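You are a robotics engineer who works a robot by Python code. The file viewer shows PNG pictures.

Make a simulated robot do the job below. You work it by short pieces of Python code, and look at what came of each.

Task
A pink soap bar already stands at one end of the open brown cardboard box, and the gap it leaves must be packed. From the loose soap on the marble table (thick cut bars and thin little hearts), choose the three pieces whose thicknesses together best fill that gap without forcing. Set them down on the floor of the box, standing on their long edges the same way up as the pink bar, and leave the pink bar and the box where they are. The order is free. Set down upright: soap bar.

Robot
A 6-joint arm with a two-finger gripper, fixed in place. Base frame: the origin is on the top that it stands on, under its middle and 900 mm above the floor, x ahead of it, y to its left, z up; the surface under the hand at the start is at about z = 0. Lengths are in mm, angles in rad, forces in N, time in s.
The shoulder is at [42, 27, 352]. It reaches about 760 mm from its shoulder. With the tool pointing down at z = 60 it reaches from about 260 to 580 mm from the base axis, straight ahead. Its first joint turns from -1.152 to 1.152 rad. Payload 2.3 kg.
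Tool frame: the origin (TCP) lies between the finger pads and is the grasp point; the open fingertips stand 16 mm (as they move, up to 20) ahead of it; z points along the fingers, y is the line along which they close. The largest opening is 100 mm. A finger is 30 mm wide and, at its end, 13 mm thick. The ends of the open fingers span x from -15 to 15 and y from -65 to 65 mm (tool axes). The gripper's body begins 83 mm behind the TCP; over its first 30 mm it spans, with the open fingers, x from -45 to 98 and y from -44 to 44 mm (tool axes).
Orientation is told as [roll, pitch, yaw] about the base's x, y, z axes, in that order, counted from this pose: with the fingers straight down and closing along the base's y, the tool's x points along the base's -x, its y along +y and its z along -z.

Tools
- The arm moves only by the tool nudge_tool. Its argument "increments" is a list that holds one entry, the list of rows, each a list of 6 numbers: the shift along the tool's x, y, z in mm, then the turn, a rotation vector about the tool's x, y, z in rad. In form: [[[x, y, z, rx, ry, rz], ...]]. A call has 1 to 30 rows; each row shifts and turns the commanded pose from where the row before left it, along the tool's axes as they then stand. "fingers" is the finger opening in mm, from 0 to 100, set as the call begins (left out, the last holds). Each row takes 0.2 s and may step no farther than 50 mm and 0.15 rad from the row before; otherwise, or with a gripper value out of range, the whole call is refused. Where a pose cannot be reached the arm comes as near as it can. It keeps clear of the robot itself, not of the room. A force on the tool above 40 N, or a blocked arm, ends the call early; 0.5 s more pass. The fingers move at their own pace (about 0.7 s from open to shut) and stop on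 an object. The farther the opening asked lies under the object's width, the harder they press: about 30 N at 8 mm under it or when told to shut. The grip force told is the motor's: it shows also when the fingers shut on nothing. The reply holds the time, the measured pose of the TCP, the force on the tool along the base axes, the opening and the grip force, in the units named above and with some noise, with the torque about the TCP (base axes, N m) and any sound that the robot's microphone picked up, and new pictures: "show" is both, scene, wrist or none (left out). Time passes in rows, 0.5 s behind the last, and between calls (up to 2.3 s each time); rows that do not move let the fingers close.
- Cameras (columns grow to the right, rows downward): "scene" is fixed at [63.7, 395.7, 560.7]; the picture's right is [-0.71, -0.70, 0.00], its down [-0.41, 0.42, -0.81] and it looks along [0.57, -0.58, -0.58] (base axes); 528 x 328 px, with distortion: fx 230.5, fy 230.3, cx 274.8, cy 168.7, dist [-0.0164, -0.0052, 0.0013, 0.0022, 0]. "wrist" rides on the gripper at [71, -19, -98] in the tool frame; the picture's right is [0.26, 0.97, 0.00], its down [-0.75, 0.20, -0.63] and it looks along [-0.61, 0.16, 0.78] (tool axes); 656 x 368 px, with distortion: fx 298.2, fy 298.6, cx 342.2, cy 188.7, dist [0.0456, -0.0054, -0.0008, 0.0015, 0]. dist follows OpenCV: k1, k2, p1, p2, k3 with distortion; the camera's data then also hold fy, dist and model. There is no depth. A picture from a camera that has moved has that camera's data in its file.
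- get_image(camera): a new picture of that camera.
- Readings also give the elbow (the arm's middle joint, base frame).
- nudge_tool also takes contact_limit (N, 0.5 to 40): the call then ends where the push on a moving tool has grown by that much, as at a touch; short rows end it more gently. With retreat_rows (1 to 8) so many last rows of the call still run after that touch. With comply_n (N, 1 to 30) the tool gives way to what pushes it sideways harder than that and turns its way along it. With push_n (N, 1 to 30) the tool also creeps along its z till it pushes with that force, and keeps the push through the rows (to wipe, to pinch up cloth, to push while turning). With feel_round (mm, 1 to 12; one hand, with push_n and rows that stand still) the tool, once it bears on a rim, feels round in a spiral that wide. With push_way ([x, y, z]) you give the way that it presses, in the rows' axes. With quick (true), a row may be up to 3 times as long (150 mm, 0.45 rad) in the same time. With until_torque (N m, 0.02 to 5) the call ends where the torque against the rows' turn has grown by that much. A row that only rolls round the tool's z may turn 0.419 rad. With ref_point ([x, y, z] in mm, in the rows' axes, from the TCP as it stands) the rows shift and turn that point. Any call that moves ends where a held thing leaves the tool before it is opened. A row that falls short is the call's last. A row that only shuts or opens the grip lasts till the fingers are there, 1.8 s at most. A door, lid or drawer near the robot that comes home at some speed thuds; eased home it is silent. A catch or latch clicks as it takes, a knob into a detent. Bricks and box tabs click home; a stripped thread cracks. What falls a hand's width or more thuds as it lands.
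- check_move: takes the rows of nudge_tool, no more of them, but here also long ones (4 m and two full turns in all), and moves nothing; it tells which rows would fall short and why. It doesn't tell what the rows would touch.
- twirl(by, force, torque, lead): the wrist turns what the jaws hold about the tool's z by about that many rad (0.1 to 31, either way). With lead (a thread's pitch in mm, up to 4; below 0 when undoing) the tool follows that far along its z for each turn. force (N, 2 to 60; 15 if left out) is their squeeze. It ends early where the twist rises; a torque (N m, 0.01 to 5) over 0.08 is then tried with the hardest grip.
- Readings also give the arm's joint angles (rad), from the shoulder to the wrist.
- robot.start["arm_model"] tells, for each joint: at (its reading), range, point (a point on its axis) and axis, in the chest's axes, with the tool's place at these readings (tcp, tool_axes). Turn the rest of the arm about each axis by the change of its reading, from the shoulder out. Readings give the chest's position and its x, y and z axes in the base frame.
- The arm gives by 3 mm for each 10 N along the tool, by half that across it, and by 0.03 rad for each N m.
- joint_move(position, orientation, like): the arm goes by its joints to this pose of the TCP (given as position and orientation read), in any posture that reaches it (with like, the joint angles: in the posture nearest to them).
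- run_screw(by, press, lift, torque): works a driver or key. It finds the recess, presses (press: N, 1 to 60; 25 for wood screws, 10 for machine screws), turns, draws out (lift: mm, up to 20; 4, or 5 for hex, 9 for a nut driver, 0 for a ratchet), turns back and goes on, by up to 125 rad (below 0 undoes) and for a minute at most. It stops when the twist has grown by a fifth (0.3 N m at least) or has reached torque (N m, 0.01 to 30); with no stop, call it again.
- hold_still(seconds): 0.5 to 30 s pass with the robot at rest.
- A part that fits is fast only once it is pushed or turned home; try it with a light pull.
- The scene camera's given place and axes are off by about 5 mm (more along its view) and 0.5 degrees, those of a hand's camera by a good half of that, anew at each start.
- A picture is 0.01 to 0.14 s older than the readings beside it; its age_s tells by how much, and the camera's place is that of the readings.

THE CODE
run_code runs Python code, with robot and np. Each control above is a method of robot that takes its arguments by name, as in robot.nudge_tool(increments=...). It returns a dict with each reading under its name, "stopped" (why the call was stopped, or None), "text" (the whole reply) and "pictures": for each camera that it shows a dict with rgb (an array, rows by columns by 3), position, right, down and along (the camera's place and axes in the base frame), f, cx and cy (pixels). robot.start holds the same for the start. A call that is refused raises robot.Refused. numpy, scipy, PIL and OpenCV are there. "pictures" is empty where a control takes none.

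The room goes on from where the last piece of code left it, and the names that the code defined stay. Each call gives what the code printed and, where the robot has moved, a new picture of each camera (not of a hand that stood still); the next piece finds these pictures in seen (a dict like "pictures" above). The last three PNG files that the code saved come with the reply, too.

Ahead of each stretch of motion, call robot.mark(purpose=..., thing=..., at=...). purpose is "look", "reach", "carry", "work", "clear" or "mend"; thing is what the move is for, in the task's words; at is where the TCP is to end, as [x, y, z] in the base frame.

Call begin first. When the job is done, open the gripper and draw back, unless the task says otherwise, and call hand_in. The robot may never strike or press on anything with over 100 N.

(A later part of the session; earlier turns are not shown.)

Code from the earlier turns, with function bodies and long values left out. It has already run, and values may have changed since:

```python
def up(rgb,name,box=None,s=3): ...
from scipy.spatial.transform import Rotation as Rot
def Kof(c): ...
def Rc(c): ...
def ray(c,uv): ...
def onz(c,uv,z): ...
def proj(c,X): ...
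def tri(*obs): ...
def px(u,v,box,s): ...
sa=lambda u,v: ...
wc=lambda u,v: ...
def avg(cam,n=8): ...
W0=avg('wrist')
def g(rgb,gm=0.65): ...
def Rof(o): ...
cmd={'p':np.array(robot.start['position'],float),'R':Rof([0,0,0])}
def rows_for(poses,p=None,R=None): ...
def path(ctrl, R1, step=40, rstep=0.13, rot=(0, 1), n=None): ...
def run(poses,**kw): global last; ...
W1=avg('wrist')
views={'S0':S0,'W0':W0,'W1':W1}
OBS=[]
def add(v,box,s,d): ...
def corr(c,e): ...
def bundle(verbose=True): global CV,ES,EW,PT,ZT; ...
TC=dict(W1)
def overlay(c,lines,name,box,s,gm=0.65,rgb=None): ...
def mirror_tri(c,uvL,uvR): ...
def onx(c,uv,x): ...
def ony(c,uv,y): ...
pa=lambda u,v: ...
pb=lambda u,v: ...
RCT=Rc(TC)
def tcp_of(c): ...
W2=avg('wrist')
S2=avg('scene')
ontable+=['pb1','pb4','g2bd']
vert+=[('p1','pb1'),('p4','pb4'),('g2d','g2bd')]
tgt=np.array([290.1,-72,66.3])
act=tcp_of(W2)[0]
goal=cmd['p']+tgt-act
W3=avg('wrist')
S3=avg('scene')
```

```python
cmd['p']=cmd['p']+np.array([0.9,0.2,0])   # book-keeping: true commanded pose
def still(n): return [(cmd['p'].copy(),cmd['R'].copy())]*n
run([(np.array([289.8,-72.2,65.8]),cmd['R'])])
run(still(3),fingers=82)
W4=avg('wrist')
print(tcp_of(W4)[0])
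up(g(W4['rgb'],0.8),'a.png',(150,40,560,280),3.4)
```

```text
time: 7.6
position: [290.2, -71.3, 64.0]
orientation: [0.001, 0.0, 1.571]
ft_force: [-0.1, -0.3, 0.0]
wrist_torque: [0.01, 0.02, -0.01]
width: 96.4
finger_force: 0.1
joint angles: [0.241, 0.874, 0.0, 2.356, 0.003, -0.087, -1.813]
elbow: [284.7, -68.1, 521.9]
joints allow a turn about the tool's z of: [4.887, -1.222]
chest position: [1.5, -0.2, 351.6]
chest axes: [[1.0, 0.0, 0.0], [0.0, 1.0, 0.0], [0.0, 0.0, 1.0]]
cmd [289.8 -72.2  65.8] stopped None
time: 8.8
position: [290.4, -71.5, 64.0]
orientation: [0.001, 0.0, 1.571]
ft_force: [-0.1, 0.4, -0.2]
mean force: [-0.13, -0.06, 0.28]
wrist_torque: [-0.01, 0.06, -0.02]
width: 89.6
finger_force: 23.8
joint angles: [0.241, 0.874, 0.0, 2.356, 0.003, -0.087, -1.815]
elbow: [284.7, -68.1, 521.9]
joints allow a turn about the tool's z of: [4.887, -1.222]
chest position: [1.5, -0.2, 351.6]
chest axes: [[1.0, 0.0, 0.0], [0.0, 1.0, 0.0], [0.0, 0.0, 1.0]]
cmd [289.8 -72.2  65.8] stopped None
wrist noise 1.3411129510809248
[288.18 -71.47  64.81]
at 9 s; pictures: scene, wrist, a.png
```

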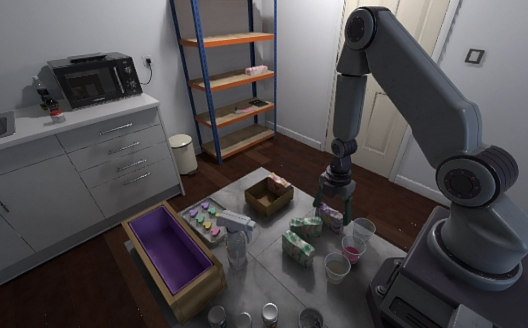

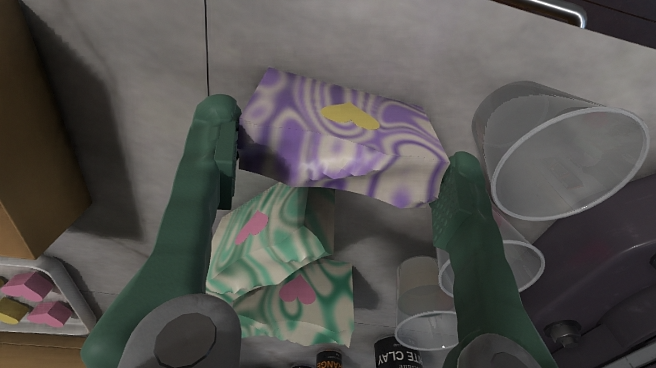

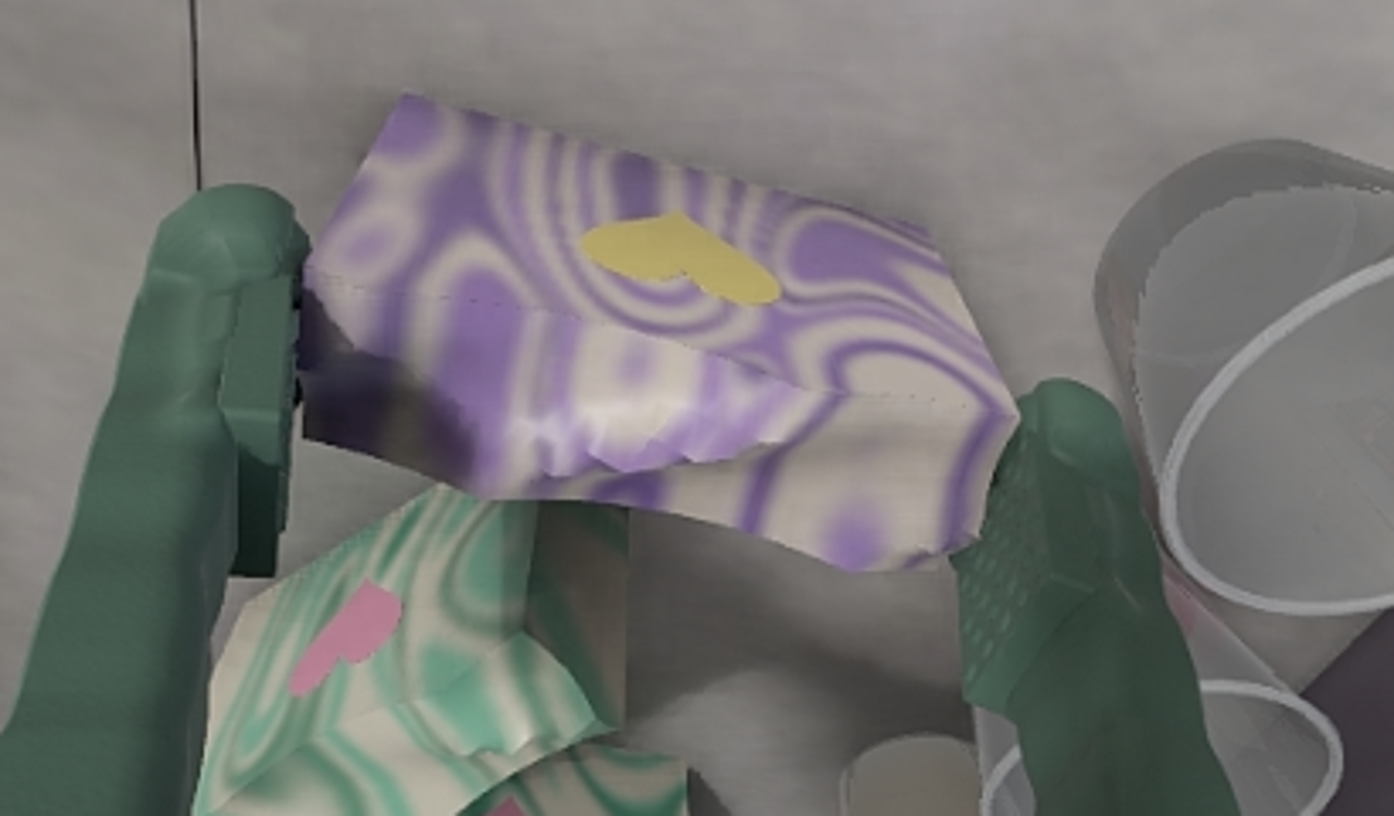

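```python
AM=robot.start['arm_model']
def fk(q):
    p=np.array(AM['tcp'],float)
    for i in range(6,-1,-1):
        a=np.array(AM['axis'][i],float)
        if np.linalg.norm(a)<.5: continue
        o=np.array(AM['point'][i]); p=o+Rot.from_rotvec(a/np.linalg.norm(a)*(q[i]-AM['at'][i])).apply(p-o)
    return p+np.array([0,0,352.])
for q in ([0.213, 0.278, 0.0, 2.384, 0.002, 0.482, -1.787],[0.232, 0.723, 0.0, 2.377, -0.003, 0.044, -1.799],[0.243, 0.885, 0.0, 2.351, 0.002, -0.091, -1.815],last['joint angles']): print(fk(q))
robot.mark(purpose='carry',thing='purple soap bar',at=[501,-38,67])
run(path([[289.8,-72.2,82]],cmd['R'],step=9))
W5=avg('wrist')
print(tcp_of(W5)[0],fk(last['joint angles']))
up(g(W5['rgb'],0.8),'a.png',(150,40,560,280),3.4)
```

```text
[284.66 -61.41 213.86]
[293.48 -69.42 102.75]
[289.77 -71.94  62.55]
[289.94 -71.38  65.27]
time: 9.6
position: [291.2, -72.9, 80.4]
orientation: [0.003, 0.0, 1.571]
ft_force: [0.5, 0.7, -1.9]
wrist_torque: [0.0, 0.0, -0.07]
width: 89.6
finger_force: 23.1
joint angles: [0.244, 0.813, 0.0, 2.368, 0.0, -0.038, -1.815]
elbow: [272.5, -70.5, 535.8]
joints allow a turn about the tool's z of: [5.061, -1.396]
chest position: [1.5, -0.2, 351.6]
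chest axes: [[1.0, 0.0, 0.0], [0.0, 1.0, 0.0], [0.0, 0.0, 1.0]]
cmd [289.8 -72.2  82. ] stopped None
wrist noise 1.402931518620326
[288.86 -72.47  79.9 ] [290.82 -72.46  80.37]
at 10 s; pictures: scene, wrist, a.png
```

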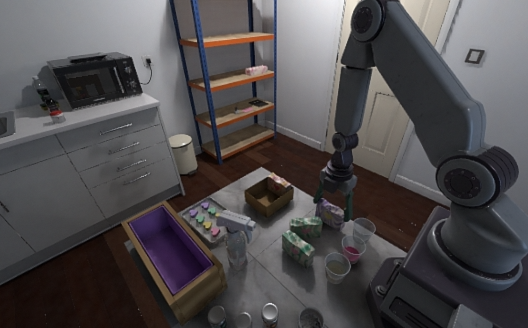

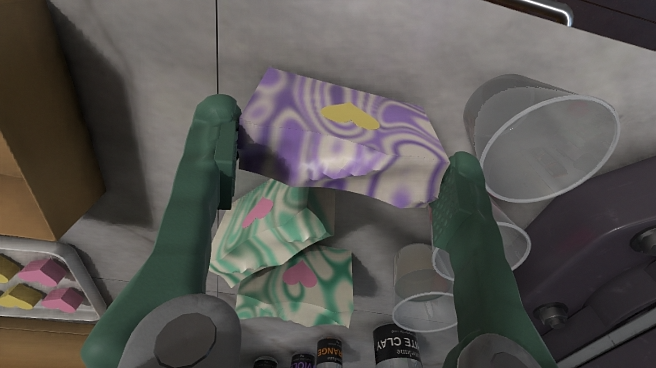

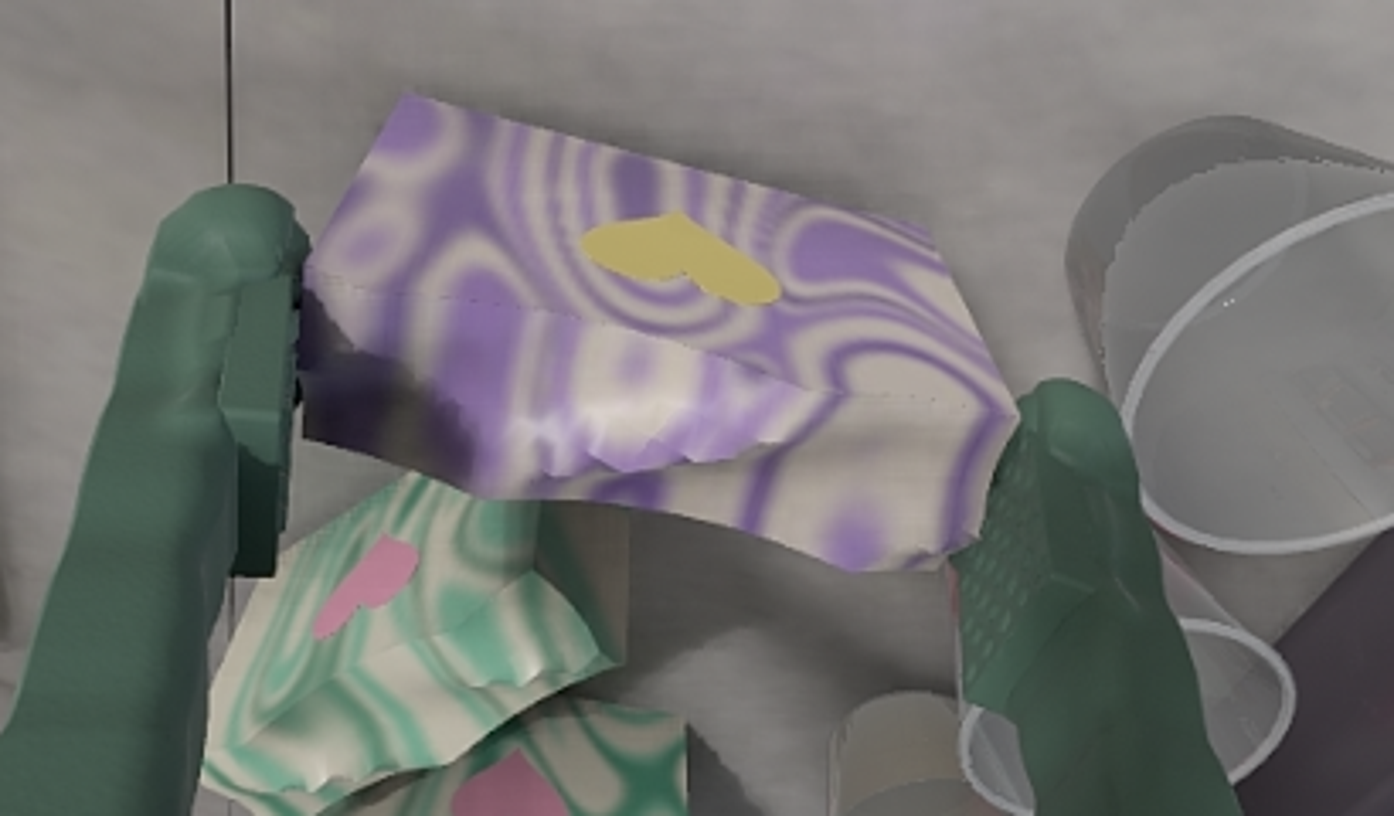

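```python
ps=path([[290,-72,170],[330,-68,185],[490,-39,185],[501,-38.6,146]],Rof([0,0,np.pi/2+0.002]),step=32)
print(np.array([p for p,_ in ps]))
run(ps+still(1))
W6=avg('wrist');S6=avg('scene')
print(tcp_of(W6)[0],fk(last['joint angles']))
up(g(W6['rgb'],0.7),'a.png',(180,0,520,260),4)
up(g(S6['rgb'],0.6),'b.png',(225,130,315,220),12)
```

```text
[[290.14 -72.14  93.85]
 [293.54 -71.68 117.28]
 [306.52 -69.84 143.59]
 [329.79 -66.31 161.23]
 [357.55 -61.9  170.43]
 [386.51 -57.17 174.4 ]
 [415.74 -52.32 174.87]
 [444.85 -47.46 172.29]
 [473.38 -42.73 165.93]
 [494.27 -39.43 155.5 ]
 [501.   -38.6  146.  ]]
Traceback (most recent call last):
  File "code16", line 4, in <module>
    run(ps+still(1))
    ~~~^^^^^^^^^^^^^
  File "code4", line 32, in run
    last=robot.nudge_tool(increments=[rows_for(poses)],**kw)
Refused: row 12 steps farther than a row can; nothing moved
at 10 s; pictures: scene, wrist
```

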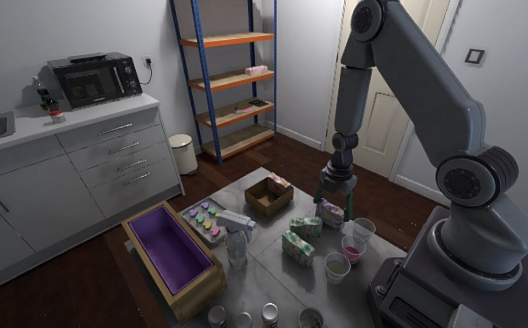

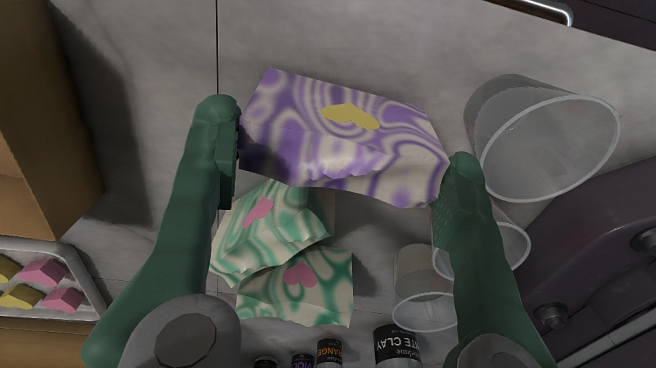

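```python
run(ps+[ps[-1]])
W6=avg('wrist');S6=avg('scene')
print(tcp_of(W6)[0],fk(last['joint angles']))
up(g(W6['rgb'],0.7),'a.png',(180,0,520,260),4)
up(g(S6['rgb'],0.6),'b.png',(225,130,315,220),12)
```

```text
time: 12.4
position: [500.9, -37.5, 146.6]
orientation: [0.003, 0.0, 1.571]
ft_force: [-0.2, 1.2, -2.6]
wrist_torque: [-0.02, -0.02, 0.0]
width: 89.6
finger_force: 23.7
joint angles: [0.075, 0.944, 0.0, 1.368, 0.0, 0.833, -1.644]
elbow: [303.4, -20.5, 504.8]
joints allow a turn about the tool's z of: [4.538, -1.222]
chest position: [1.5, -0.2, 351.6]
chest axes: [[1.0, 0.0, 0.0], [0.0, 1.0, 0.0], [0.0, 0.0, 1.0]]
cmd [501.  -38.6 146. ] stopped None
wrist noise 4.798869151870171
scene noise 0.7223068607595742
[499.24 -37.68 147.71] [500.44 -37.64 147.25]
at 12 s; pictures: scene, wrist, a.png, b.png
```

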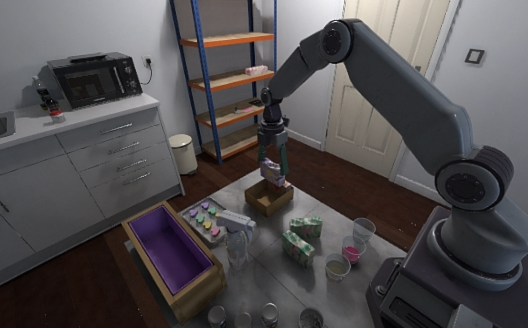

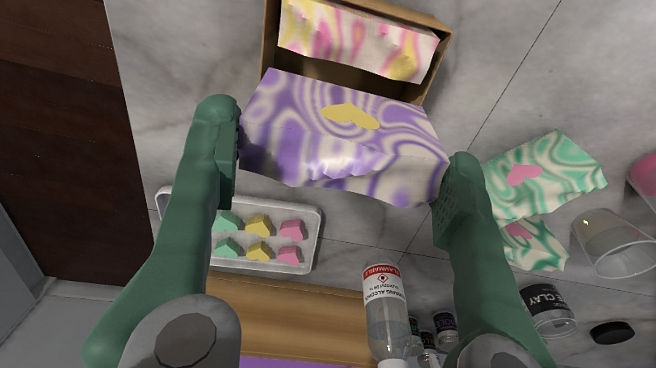

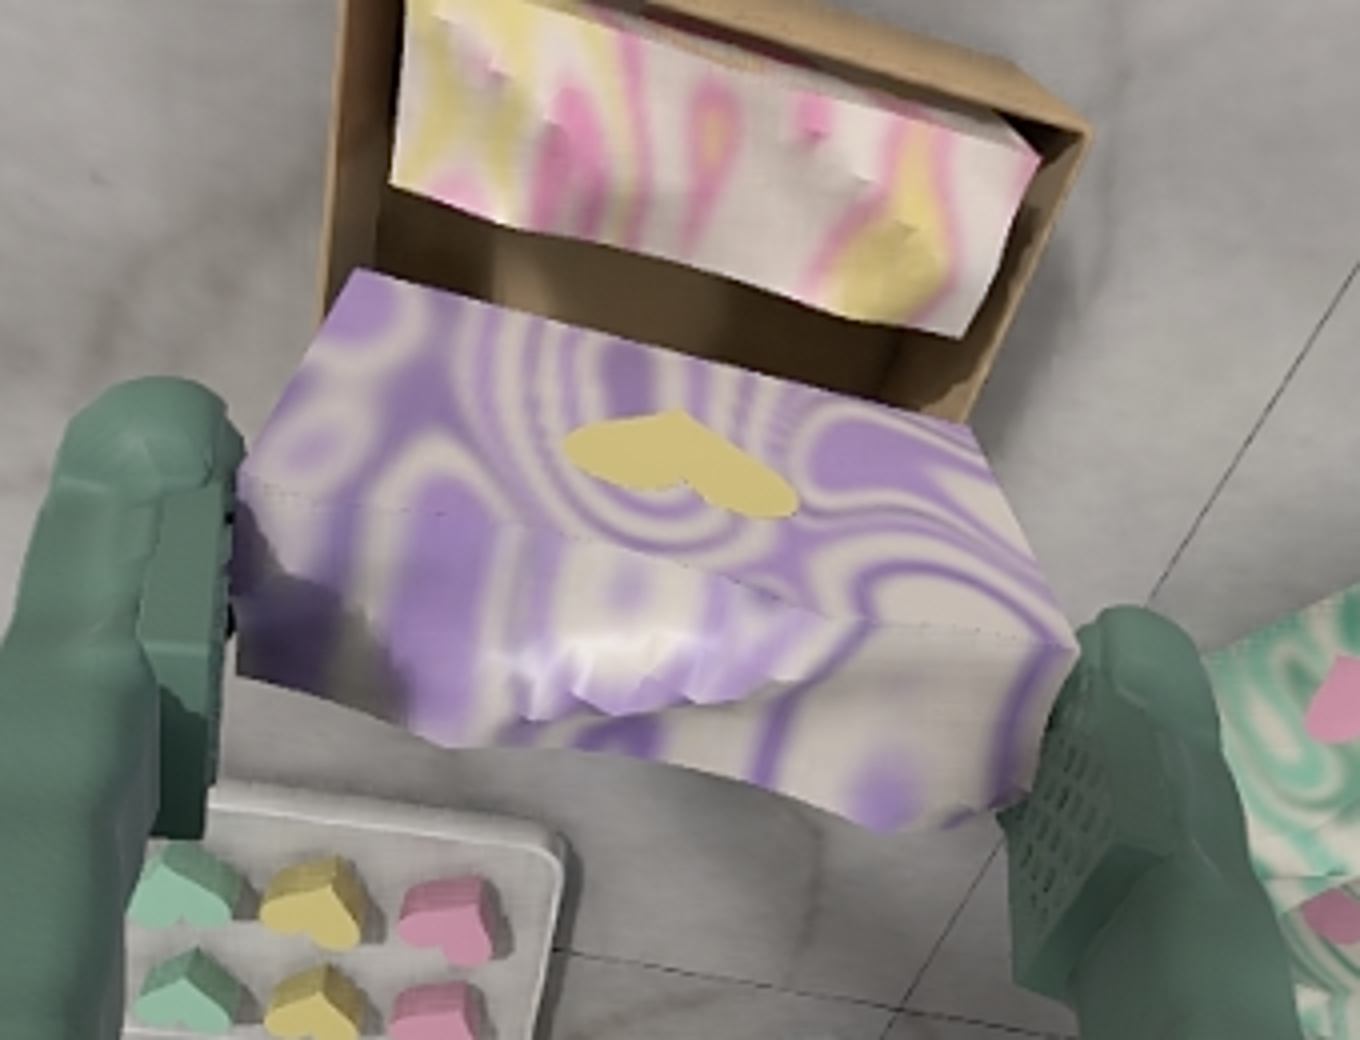

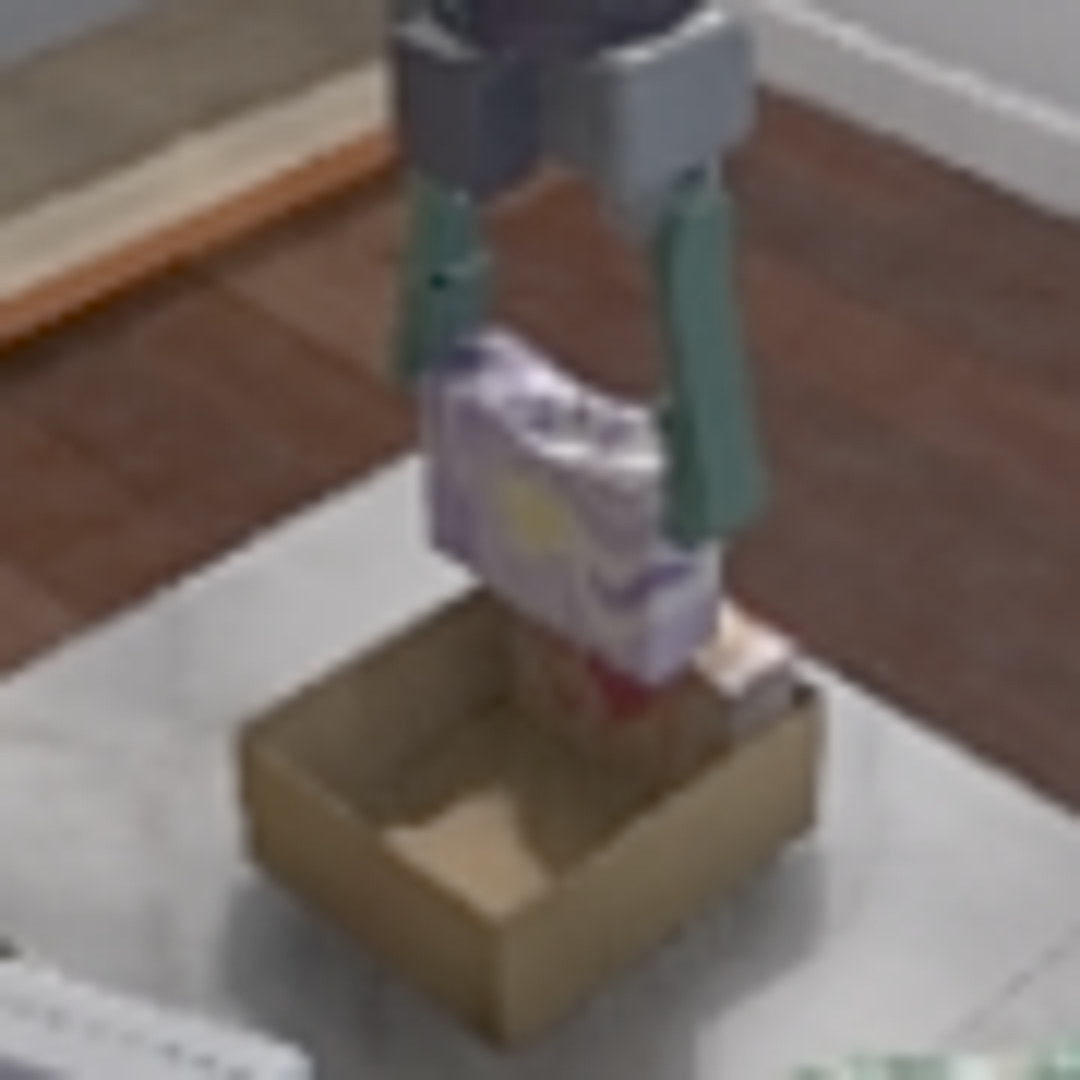

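```python
views['W6']=W6; views['W4']=W4
add('W6',(180,0),4,dict(rnp=(1095,127),bnp=(1012,62),knw=(1043,158),knf=(962,340),kff=(389,183),cross=(903,1009),h1=(445,905),h2=(308,889),h3=(171,868),h5=(437,1005),h6=(300,990),h7=(176,970)))
add('W4',(150,40),3.4,dict(p1=(305,266),p2=(303,436),p4=(1020,416),pb1=(404,92),pb4=(928,230),pht=(681,212),g2a=(627,733),g2b=(523,632),g2bd=(244,604),g1bd=(687,760)))
bundle()
C6=CV['W6']; p6=lambda u,v:px(u,v,(180,0),4)
zr=PT['rnf'][2]
print('rim',[onz(C6,p6(*p),zr) for p in [(340,0),(318,300),(328,300),(965,420),(957,415)]])
print('bar rel cam',[(PT[k]-CV['W4']['position'])@Rc(CV['W4']).T@Rc(C6)+C6['position'] for k in ['pb1','pb4','p1','p4','p2','p3']])
```

```text
EW [-1.06 -1.   -0.65] [ 0.14  3.13 -3.4 ] sd [0.95 1.16 1.24] [2.18 2.04 2.18] 
ES [ 5.21 -2.51 12.63] [-4.53  1.54  1.64] zt 0.2142922489646991 cost 173.239444019455
bff [553.3   40.51   0.22] [0.89 0.9  1.3 ] [('S0', [0.1, 0.0])]
bnf [445.96  41.33   0.15] [0.67 0.73 1.29] [('W0', [-0.2, -0.0]), ('W1', [-0.2, 0.8]), ('S0', [-0.1, 0.4]), ('W2', [0.0, -0.2])]
bnp [446.31 -86.94   0.22] [0.83 0.85 1.3 ] [('W0', [0.4, 0.4]), ('S0', [0.3, 0.1]), ('W6', [0.5, 0.0])]
cross [365.64 162.71   0.28] [0.82 1.11 1.3 ] [('S0', [0.5, -0.3]), ('W1', [0.4, -0.1]), ('W2', [0.2, -0.1]), ('W6', [-1.1, 0.3])]
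g1a [334.42  89.23  60.74] [0.8  1.25 1.44] [('S0', [0.1, -0.2]), ('W1', [0.1, 0.4]), ('W2', [-0.1, -0.2])]
g1b [334.86  64.66  57.57] [0.8  1.2  1.46] [('S0', [-0.1, -0.2]), ('W1', [-0.3, 0.1]), ('W2', [0.3, -0.0])]
g1bd [246.61  63.83   0.09] [0.88 1.1  1.3 ] [('S0', [0.0, -0.1]), ('W1', [-0.2, -0.5]), ('W2', [-0.5, 0.8]), ('W4', [0.2, -0.0])]
g1c [244.64  88.87  58.49] [1.05 1.37 1.44] [('S0', [1.0, -0.1]), ('W1', [1.1, 0.5]), ('W2', [-1.2, -0.3])]
g1d [246.76  63.92  56.91] [0.89 1.12 1.38] [('S0', [-0.3, 0.2]), ('W1', [0.3, -1.2]), ('W2', [0.1, 0.5])]
g2a [281.19 -15.82  59.42] [0.85 1.01 1.33] [('S0', [-0.6, 0.1]), ('W1', [0.2, 0.6]), ('W2', [0.3, 0.2]), ('W4', [-0.6, -0.3])]
g2b [301.03 -33.3   58.32] [0.84 1.06 1.44] [('S0', [0.7, 0.3]), ('W1', [0.2, -0.2]), ('W2', [0.0, 0.5]), ('W4', [-0.2, -0.3])]
g2ba [281.29 -15.56   0.37] [0.86 0.98 1.3 ] [('S0', [-0.6, 0.3]), ('W1', [-0.1, -0.8]), ('W2', [0.5, -0.0])]
g2bd [357.64  34.35   0.23] [0.74 0.9  1.3 ] [('W2', [0.3, -0.0]), ('W1', [-0.0, 0.1]), ('W4', [-0.1, 0.0])]
g2c [337.63  52.09  60.44] [0.81 1.22 1.47] [('S0', [0.5, -0.0]), ('W1', [0.3, 0.5]), ('W2', [-0.4, -0.3])]
g2d [357.56  34.36  57.94] [0.76 0.93 1.37] [('W2', [-0.1, -0.1]), ('W1', [-0.0, 0.1])]
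h1 [509.98 134.67  15.  ] [0.97 0.89 1.48] [('W0', [0.4, 2.5]), ('W1', [-3.5, -1.0]), ('W2', [0.6, 0.7]), ('W6', [2.8, -0.4])]
h2 [547.36 138.4   13.45] [1.19 1.36 1.69] [('W0', [1.9, 0.7]), ('W1', [0.3, -0.4]), ('W2', [-0.6, 0.5]), ('W6', [2.6, -1.1])]
h3 [585.68 136.66  18.37] [1.04 1.16 1.69] [('W0', [-1.1, -0.1]), ('W1', [0.8, 0.5]), ('W6', [-1.2, -0.1])]
h4 [624.53 141.18  16.26] [1.24 0.94 1.73] [('W0', [0.2, -0.7]), ('W1', [-0.3, 0.0])]
h5 [507.62 180.05  14.22] [0.9  0.85 1.47] [('W0', [0.2, 1.9]), ('W1', [-2.0, -1.3]), ('W2', [0.9, 0.2]), ('W6', [0.9, 0.3])]
h6 [548.   185.98  11.47] [0.99 1.43 1.66] [('W0', [2.9, -0.2]), ('W1', [0.2, -0.3]), ('W2', [-1.2, -0.0]), ('W6', [0.8, -0.1])]
h7 [584.03 184.59  14.25] [0.95 0.92 1.67] [('W0', [0.2, -0.8]), ('W1', [-0.0, -0.9]), ('W6', [-0.3, 1.0])]
h8 [618.31 188.11  14.6 ] [1.37 1.07 1.81] [('W0', [0.3, -1.8]), ('W1', [-0.4, 0.1])]
kff [543.48 -57.16  62.38] [0.77 0.82 1.45] [('W0', [-0.2, -0.5]), ('S0', [-0.7, 0.1]), ('W6', [-0.1, 0.0])]
kfw [542.87 -81.16  68.8 ] [6.81 7.59 9.37] [('W0', [-0.1, -0.0]), ('S0', [-0.3, 0.1])]
knf [456.06 -57.24  61.73] [0.73 0.8  1.34] [('W0', [-0.5, 0.3]), ('W1', [0.2, 0.4]), ('S0', [0.3, -0.0]), ('W6', [-0.2, -0.3])]
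knw [455.93 -83.05  62.22] [0.82 0.85 1.42] [('W0', [-0.3, -0.5]), ('S0', [-0.1, -0.1]), ('W6', [-0.3, 0.1])]
p1 [333.92 -85.31  59.93] [0.85 0.9  1.4 ] [('S0', [-0.2, 0.1]), ('W1', [0.3, 0.5]), ('W2', [-0.2, -0.5]), ('W4', [-0.2, 0.1])]
p2 [334.1  -59.15  56.11] [0.83 0.98 1.48] [('S0', [-0.2, 0.3]), ('W1', [0.2, -0.1]), ('W2', [-0.1, -0.1]), ('W4', [-0.0, 0.1])]
p3 [246.91 -59.82  59.19] [1.08 1.19 1.92] [('W2', [0.0, -0.0]), ('W1', [-0.0, 0.0])]
p4 [246.54 -85.    56.16] [0.98 1.01 1.37] [('S0', [-0.2, -0.5]), ('W1', [-0.2, 0.2]), ('W2', [-0.5, -0.6]), ('W4', [0.5, 0.2])]
pb1 [334.25 -85.3    0.25] [0.83 0.87 1.3 ] [('W2', [0.4, 0.0]), ('W4', [0.0, 0.0])]
pb4 [246.64 -85.17   0.14] [0.98 0.99 1.3 ] [('W2', [-0.1, 1.4]), ('W1', [0.0, -0.1]), ('W4', [0.1, -0.4])]
pht [290.7  -86.13  21.52] [0.92 1.08 2.23] [('W2', [0.2, -0.5]), ('W1', [0.1, 0.2]), ('W4', [-0.2, 0.3])]
pr1 [334.06 -74.45  65.09] [0.88 1.1  2.07] [('W2', [0.0, 0.0]), ('W1', [-0.0, -0.0])]
pr2 [246.64 -70.8   64.08] [1.09 1.15 1.9 ] [('W2', [0.1, -0.1]), ('W1', [-0.2, 0.1])]
rff [553.29  40.5   49.84] [0.84 0.86 1.32] [('W1', [0.0, 0.0]), ('S0', [-0.1, -0.6])]
rnf [445.97  41.43  49.85] [0.67 0.73 1.3 ] [('W0', [-0.5, 0.4]), ('W1', [-0.2, 0.3]), ('S0', [-0.3, -0.3]), ('W2', [0.3, -0.3])]
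rnp [446.21 -86.86  49.85] [0.82 0.85 1.31] [('W0', [-0.3, 0.0]), ('S0', [0.2, 0.3]), ('W6', [-0.3, -0.0])]
tc [ 670.64 -140.74    0.21] [1.56 1.48 1.3 ] [('W0', [0.0, 0.0]), ('S0', [0.1, -0.1])]
rim [array([554.14, -74.82,  49.85]), array([554.  , -33.57,  49.85]), array([552.46, -33.99,  49.85]), array([445.56, -41.32,  49.85]), array([447.24, -41.8 ,  49.85])]
bar rel cam [array([543.87, -51.51,  82.35]), array([456.26, -51.61,  82.34]), array([543.61, -51.5 , 142.03]), array([456.22, -51.43, 138.35]), array([543.71, -25.34, 138.21]), array([456.52, -26.24, 141.39])]
at 12 s; pictures: none, as the robot has not moved
```

```python
OBS[:]=[o for o in OBS if not(o[1][0]=='h')]
bundle(False)
for k in ['rnf','rff','rnp','knf','kff','knw','g1a','g1b','g1c','g1d','g2a','g2b','g2c','g2d','pb1','pb4']: print(k,PT[k])
C6=CV['W6']; zr=PT['rnf'][2]
print('rim',[onz(C6,p6(*p),zr) for p in [(340,0),(318,300),(328,300),(965,420),(957,415)]])
print('bar',[(PT[k]-CV['W4']['position'])@Rc(CV['W4']).T@Rc(C6)+C6['position'] for k in ['pb1','pb4','p1','p4','p2','p3']])
for v in ['W1','W2','W4','W6']: print(v,tcp_of(corr(CV[v],-EW))[0])
```

```text
EW [-2.74 -0.77 -0.79] [ 2.83 -0.05 -4.83] sd [1.   1.15 1.22] [2.19 2.08 2.18] 
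ES [ 3.64 -2.03 10.49] [-4.99  1.48  2.32] zt 0.12469469374148372 cost 53.60172257879122
rnf [446.37  42.5   49.87]
rff [553.61  42.26  49.85]
rnp [447.18 -85.75  49.86]
knf [456.9  -55.96  61.6 ]
kff [544.84 -56.27  62.49]
knw [456.95 -82.    62.19]
g1a [334.84  90.96  60.63]
g1b [335.33  66.33  57.4 ]
g1c [244.67  90.53  58.71]
g1d [246.78  65.6   57.  ]
g2a [281.59 -14.55  59.4 ]
g2b [301.58 -32.1   58.23]
g2c [338.14  53.7   60.26]
g2d [358.06  35.77  57.83]
pb1 [334.77 -84.31   0.13]
pb4 [246.91 -84.22   0.09]
rim [array([555.57, -73.9 ,  49.87]), array([555.5 , -32.51,  49.87]), array([553.96, -32.92,  49.87]), array([446.62, -40.01,  49.87]), array([448.31, -40.5 ,  49.87])]
bar [array([545.42, -50.61,  82.68]), array([457.56, -50.51,  82.64]), array([545.3 , -50.62, 142.29]), array([457.55, -50.34, 138.66]), array([545.48, -24.27, 138.34]), array([458.13, -25.31, 142.25])]
W1 [284.16 -62.96 214.8 ]
W2 [292.2  -70.32 103.37]
W4 [288.85 -71.46  64.96]
W6 [499.51 -37.75 147.52]
at 12 s; pictures: none, as the robot has not moved
```

```python
ps=path([[500.6,-38.9,125],[500.6,-38.9,73]],Rof([0,0,np.pi/2+0.001]),step=14)
run(ps)
W7=avg('wrist');S7=avg('scene')
print(tcp_of(W7)[0],fk(last['joint angles']))
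up(g(W7['rgb'],0.7),'a.png',(180,0,520,260),4)
up(g(S7['rgb'],0.6),'b.png',(225,130,315,220),12)
```

```text
time: 14.1
position: [499.1, -37.8, 71.6]
orientation: [0.001, 0.0, 1.571]
ft_force: [-0.5, 0.1, -1.3]
wrist_torque: [0.05, 0.02, 0.04]
width: 89.6
finger_force: 23.4
joint angles: [0.075, 1.122, 0.0, 1.339, 0.0, 0.682, -1.646]
elbow: [329.0, -22.9, 457.8]
joints allow a turn about the tool's z of: [4.538, -1.222]
chest position: [1.5, -0.2, 351.6]
chest axes: [[1.0, 0.0, 0.0], [0.0, 1.0, 0.0], [0.0, 0.0, 1.0]]
cmd [500.6 -38.9  73. ] stopped None
wrist noise 3.8090615005964352
scene noise 0.7236368772106505
[499.51 -38.87  72.16] [500.25 -37.63  71.93]
at 14 s; pictures: scene, wrist, a.png, b.png
```

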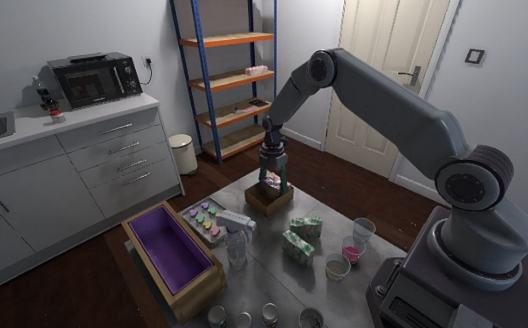

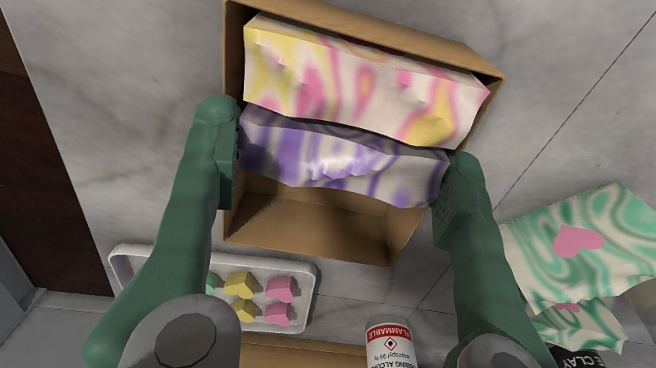

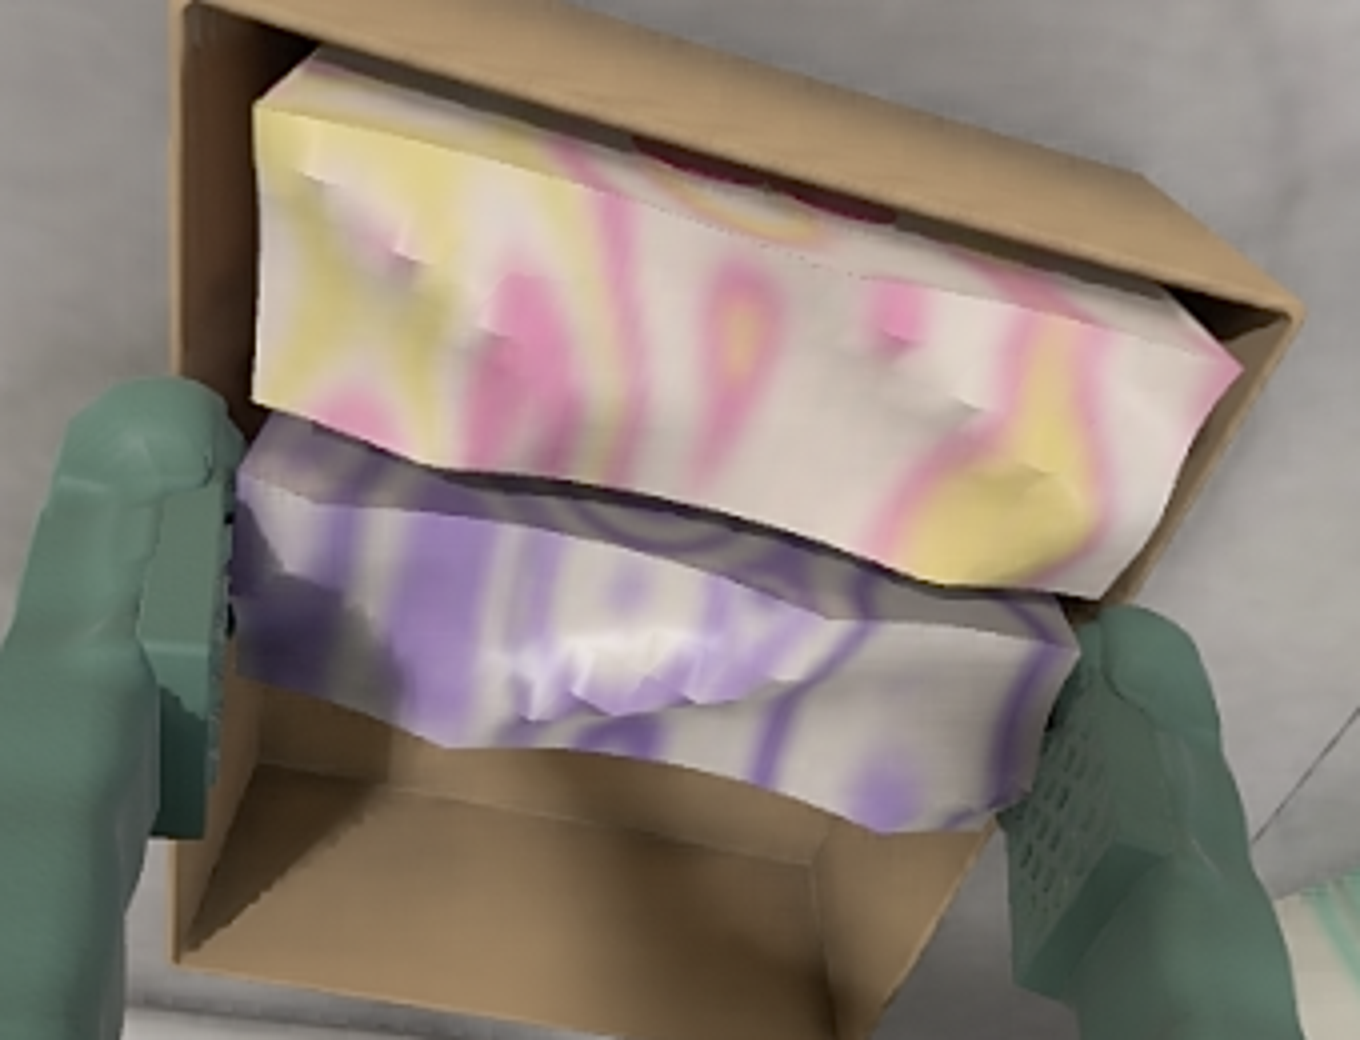

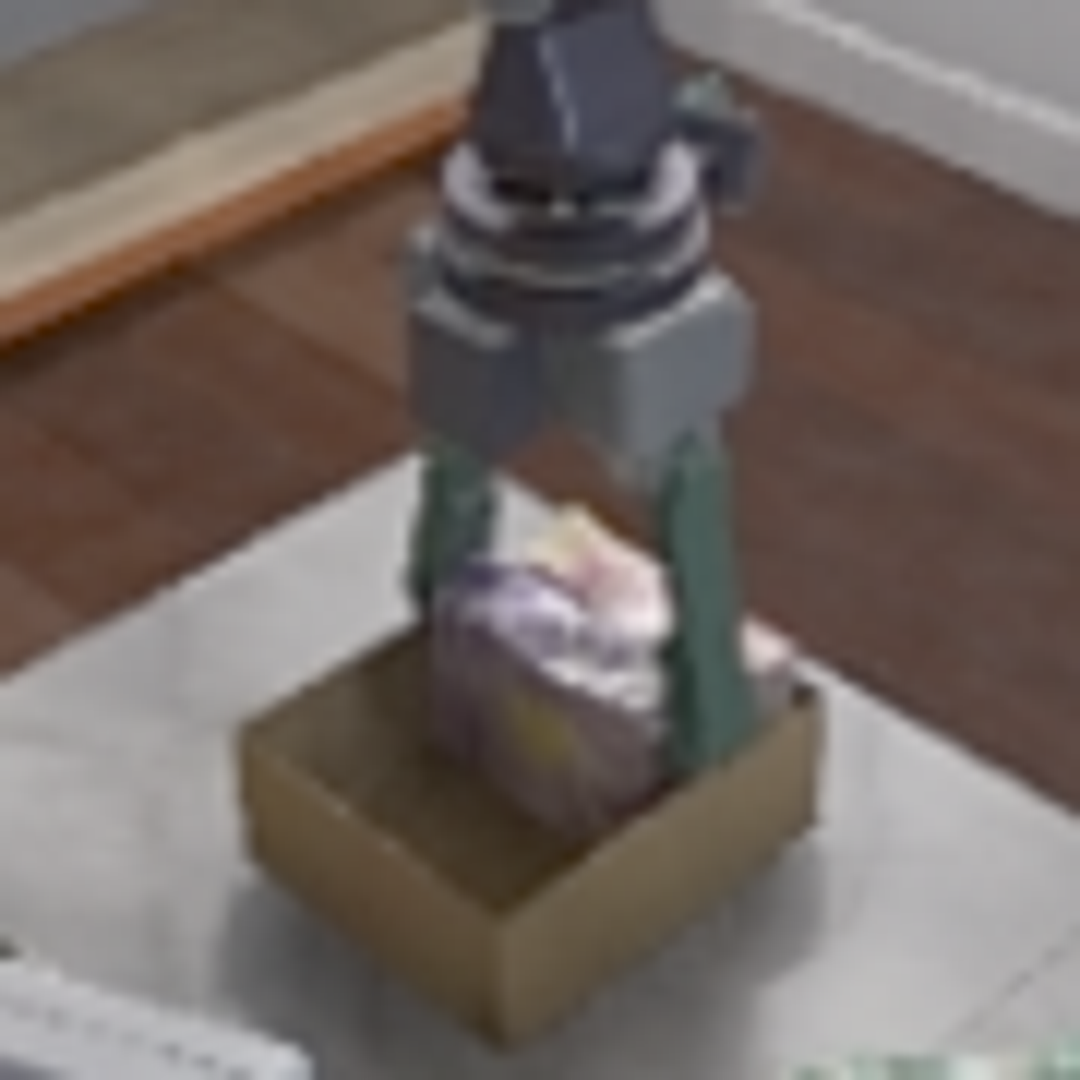

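```python
def creep(zs,**kw):
    return run([(np.array([cmd['p'][0],cmd['p'][1],z]),cmd['R']) for z in zs],**kw)
creep([71.5,70.2,69.1,68.2,67.4,66.8,66.8,66.8],contact_limit=3)
W8=avg('wrist')
print(tcp_of(W8)[0],fk(last['joint angles']))
up(g(W8['rgb'],0.7),'a.png',(180,0,520,280),4)
```

```text
time: 15.5
position: [500.6, -38.6, 69.0]
orientation: [0.001, 0.0, 1.571]
ft_force: [0.6, 0.8, 0.5]
wrist_torque: [-0.01, -0.01, 0.01]
width: 89.6
finger_force: 23.5
joint angles: [0.075, 1.129, 0.0, 1.337, 0.0, 0.677, -1.646]
elbow: [329.5, -23.9, 453.3]
joints allow a turn about the tool's z of: [4.538, -1.222]
chest position: [1.5, -0.2, 351.6]
chest axes: [[1.0, 0.0, 0.0], [0.0, 1.0, 0.0], [0.0, 0.0, 1.0]]
stopped in row 4: the force on the tool changed by as much as was asked; the commanded pose now lies on the row's line, as far along as the tool got
cmd [500.6 -38.9  66.8] stopped stopped in row 4: the force on the tool changed by as much as was asked; the commanded pose now lies on the row's line, as far along as the tool got
wrist noise 0.7225713087310845
[499.82 -37.81  69.42] [500.12 -37.62  69.11]
at 15 s; pictures: scene, wrist, a.png
```

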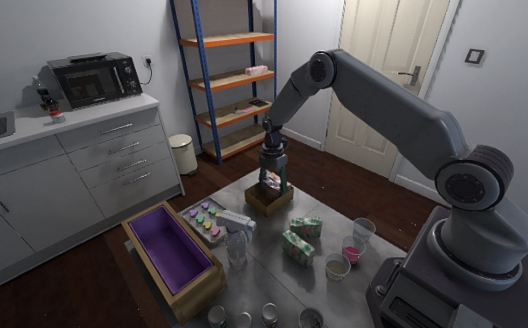

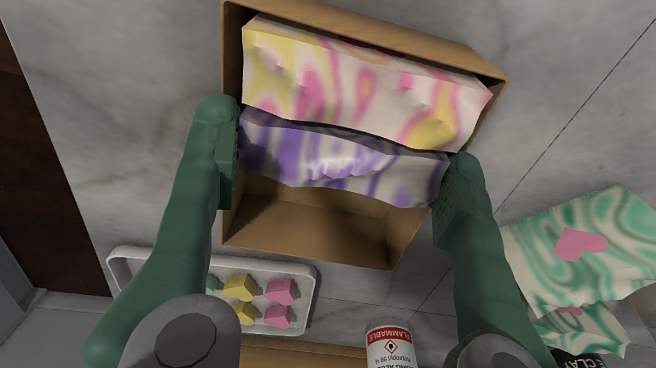

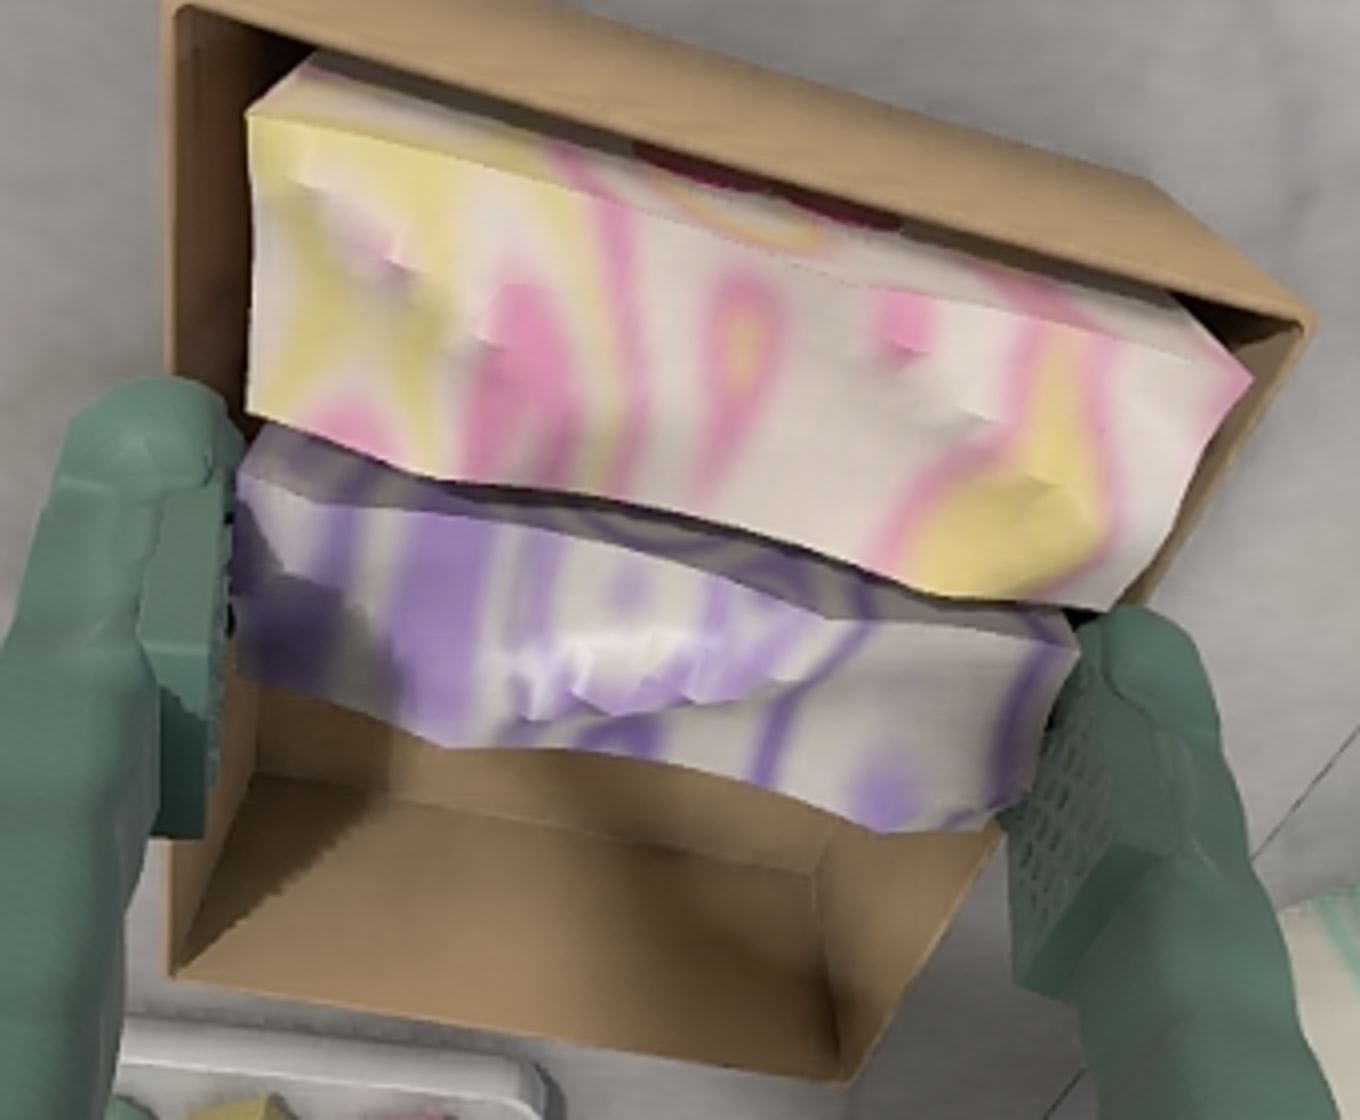

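```python
cmd['p'][2]=69.3
views['W8']=W8
add('W8',(180,0),4,dict(rnp=(1321,320),bnp=(1150,178),knw=(1254,379),knf=(1108,611),kff=(247,411),kfw=(247,113),rff=(166,978),rnf=(853,1087)))
bundle(False)
for k in ['rnf','rff','rnp','knf','kff','knw','kfw']: print(k,PT[k])
C8=CV['W8']; zr=PT['rnf'][2]
print('rim inner',[onz(C8,p6(*p),zr) for p in [(178,968),(843,1076),(178,8),(1303,324)]])
for z in (0,2,4): print('floor',[onz(C8,p6(*p),z) for p in [(251,773),(815,873)]], [onz(CV['W0'],px(*p,(40,10),8),z) for p in [(657,720),(560,278)]])
print('bar',[(PT[k]-CV['W4']['position'])@Rc(CV['W4']).T@Rc(C8)+C8['position'] for k in ['pb1','pb4','p1','p4','p2','p3']])
print(robot.hold_still(seconds=0.5)['text'])
```

```text
EW [-1.94 -0.67 -1.04] [ 2.72  1.13 -4.4 ] sd [0.88 1.09 1.19] [2.01 1.83 1.93] 
ES [ 3.75 -2.65  8.6 ] [-4.26  1.62  1.63] zt -0.07084744284467144 cost 61.788738305828936
rnf [446.23  42.7   50.06]
rff [554.64  42.73  49.94]
rnp [446.89 -85.54  50.1 ]
knf [456.88 -56.06  61.4 ]
kff [544.67 -56.31  62.17]
knw [456.81 -81.89  62.13]
kfw [544.61 -82.17  66.23]
rim inner [array([553.22,  39.84,  50.06]), array([448.63,  40.56,  50.06]), array([554.13, -84.19,  50.06]), array([448.13, -84.64,  50.06])]
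floor [array([555.  ,  44.97,   0.  ]), array([446.33,  43.65,   0.  ])] [array([548.11, -58.94,   0.  ]), array([470.15, -58.41,   0.  ])]
floor [array([554.59,  43.13,   2.  ]), array([447.21,  41.83,   2.  ])] [array([546.9 , -57.71,   2.  ]), array([469.31, -57.18,   2.  ])]
floor [array([554.18,  41.29,   4.  ]), array([448.1,  40. ,   4. ])] [array([545.7 , -56.47,   4.  ]), array([468.46, -55.94,   4.  ])]
bar [array([544.78, -50.84,   4.37]), array([456.73, -50.72,   4.44]), array([544.71, -50.93,  64.11]), array([456.76, -50.64,  60.61]), array([544.88, -24.53,  60.23]), array([457.33, -25.53,  64.19])]
time: 16.0
position: [500.6, -38.6, 69.0]
orientation: [0.001, 0.0, 1.571]
ft_force: [0.0, -0.1, 0.6]
mean force: [-0.29, 0.41, 0.41]
wrist_torque: [0.0, -0.01, -0.01]
width: 89.6
finger_force: 23.7
joint angles: [0.075, 1.129, 0.0, 1.337, 0.0, 0.677, -1.646]
elbow: [329.5, -23.9, 453.3]
chest position: [1.5, -0.2, 351.6]
chest axes: [[1.0, 0.0, 0.0], [0.0, 1.0, 0.0], [0.0, 0.0, 1.0]]
at 16 s; pictures: scene, wrist
```

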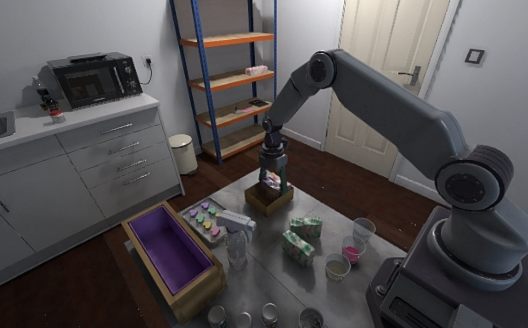

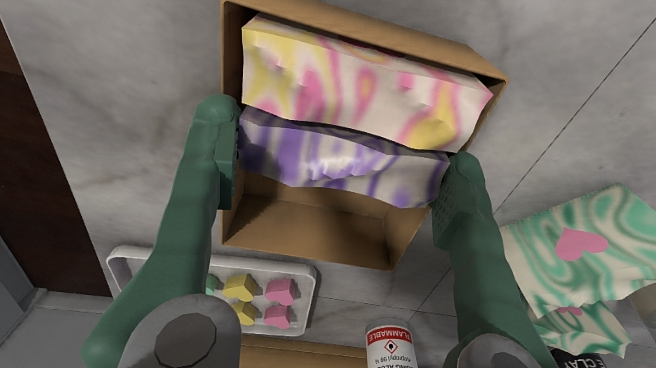

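```python
G=np.array([PT[k] for k in ['g2a','g2b','g2c','g2d']]); c2=G.mean(0); ax=(G[2]+G[3]-G[0]-G[1])/2; a2=np.arctan2(ax[1],ax[0]); print(c2,np.degrees(a2),np.linalg.norm(ax[:2]))
robot.mark(purpose='clear',thing='purple soap bar',at=[500.6,-38.9,69.3])
run(still(1),fingers=97)
assert last['width']>95
robot.mark(purpose='reach',thing='green soap bar',at=[float(c2[0]),float(c2[1]),98])
ps=path([[500.6,-38.9,130],[480,-33,140],[c2[0]+5,c2[1],140],[c2[0],c2[1],98]],Rof([0,0,np.pi/2+a2]),step=38,rstep=0.145,rot=(0.12,0.97))
print(np.array([p for p,_ in ps]))
run(ps+[ps[-1]])
W9=avg('wrist');S9=avg('scene')
print(tcp_of(W9)[0],fk(last['joint angles']))
up(g(W9['rgb'],0.8),'a.png',(170,10,530,240),4)
up(g(S9['rgb'],0.6),'b.png',(235,160,345,270),10)
```

```text
[319.42  10.88  58.88] 50.282437708532164 88.75344538355696
time: 16.6
position: [500.6, -38.7, 69.0]
orientation: [0.001, 0.0, 1.571]
ft_force: [0.1, -0.1, 0.1]
mean force: [-0.25, -0.19, 0.15]
wrist_torque: [-0.01, 0.02, 0.0]
width: 96.5
finger_force: 0.0
joint angles: [0.075, 1.129, 0.0, 1.337, 0.0, 0.677, -1.646]
elbow: [329.5, -23.9, 453.3]
joints allow a turn about the tool's z of: [4.538, -1.222]
chest position: [1.5, -0.2, 351.6]
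chest axes: [[1.0, 0.0, 0.0], [0.0, 1.0, 0.0], [0.0, 0.0, 1.0]]
cmd [500.6 -38.9  69.3] stopped None
[[500.13 -38.77  82.06]
 [493.04 -36.75 106.26]
 [468.33 -29.78 124.26]
 [438.23 -21.33 130.39]
 [407.49 -12.75 131.16]
 [376.85  -4.27 128.24]
 [346.87   3.92 121.04]
 [325.28   9.6  108.99]
 [319.42  10.88  98.  ]]
time: 18.8
position: [318.3, 9.5, 97.7]
orientation: [-0.001, 0.002, 2.446]
ft_force: [0.7, -0.8, 0.3]
wrist_torque: [0.02, 0.0, 0.03]
width: 96.5
finger_force: 0.0
joint angles: [-0.035, 0.754, 0.0, 2.304, -0.017, 0.08, -2.395]
elbow: [271.8, 10.5, 552.7]
joints allow a turn about the tool's z of: [5.411, -0.698]
chest position: [1.5, -0.2, 351.6]
chest axes: [[1.0, 0.0, 0.0], [0.0, 1.0, 0.0], [0.0, 0.0, 1.0]]
cmd [319.42  10.88  98.  ] stopped None
wrist noise 0.8424114106092663
scene noise 0.7231450731067381
[317.29  10.27  98.57] [319.07  10.78  97.68]
at 19 s; pictures: scene, wrist, a.png, b.png
```

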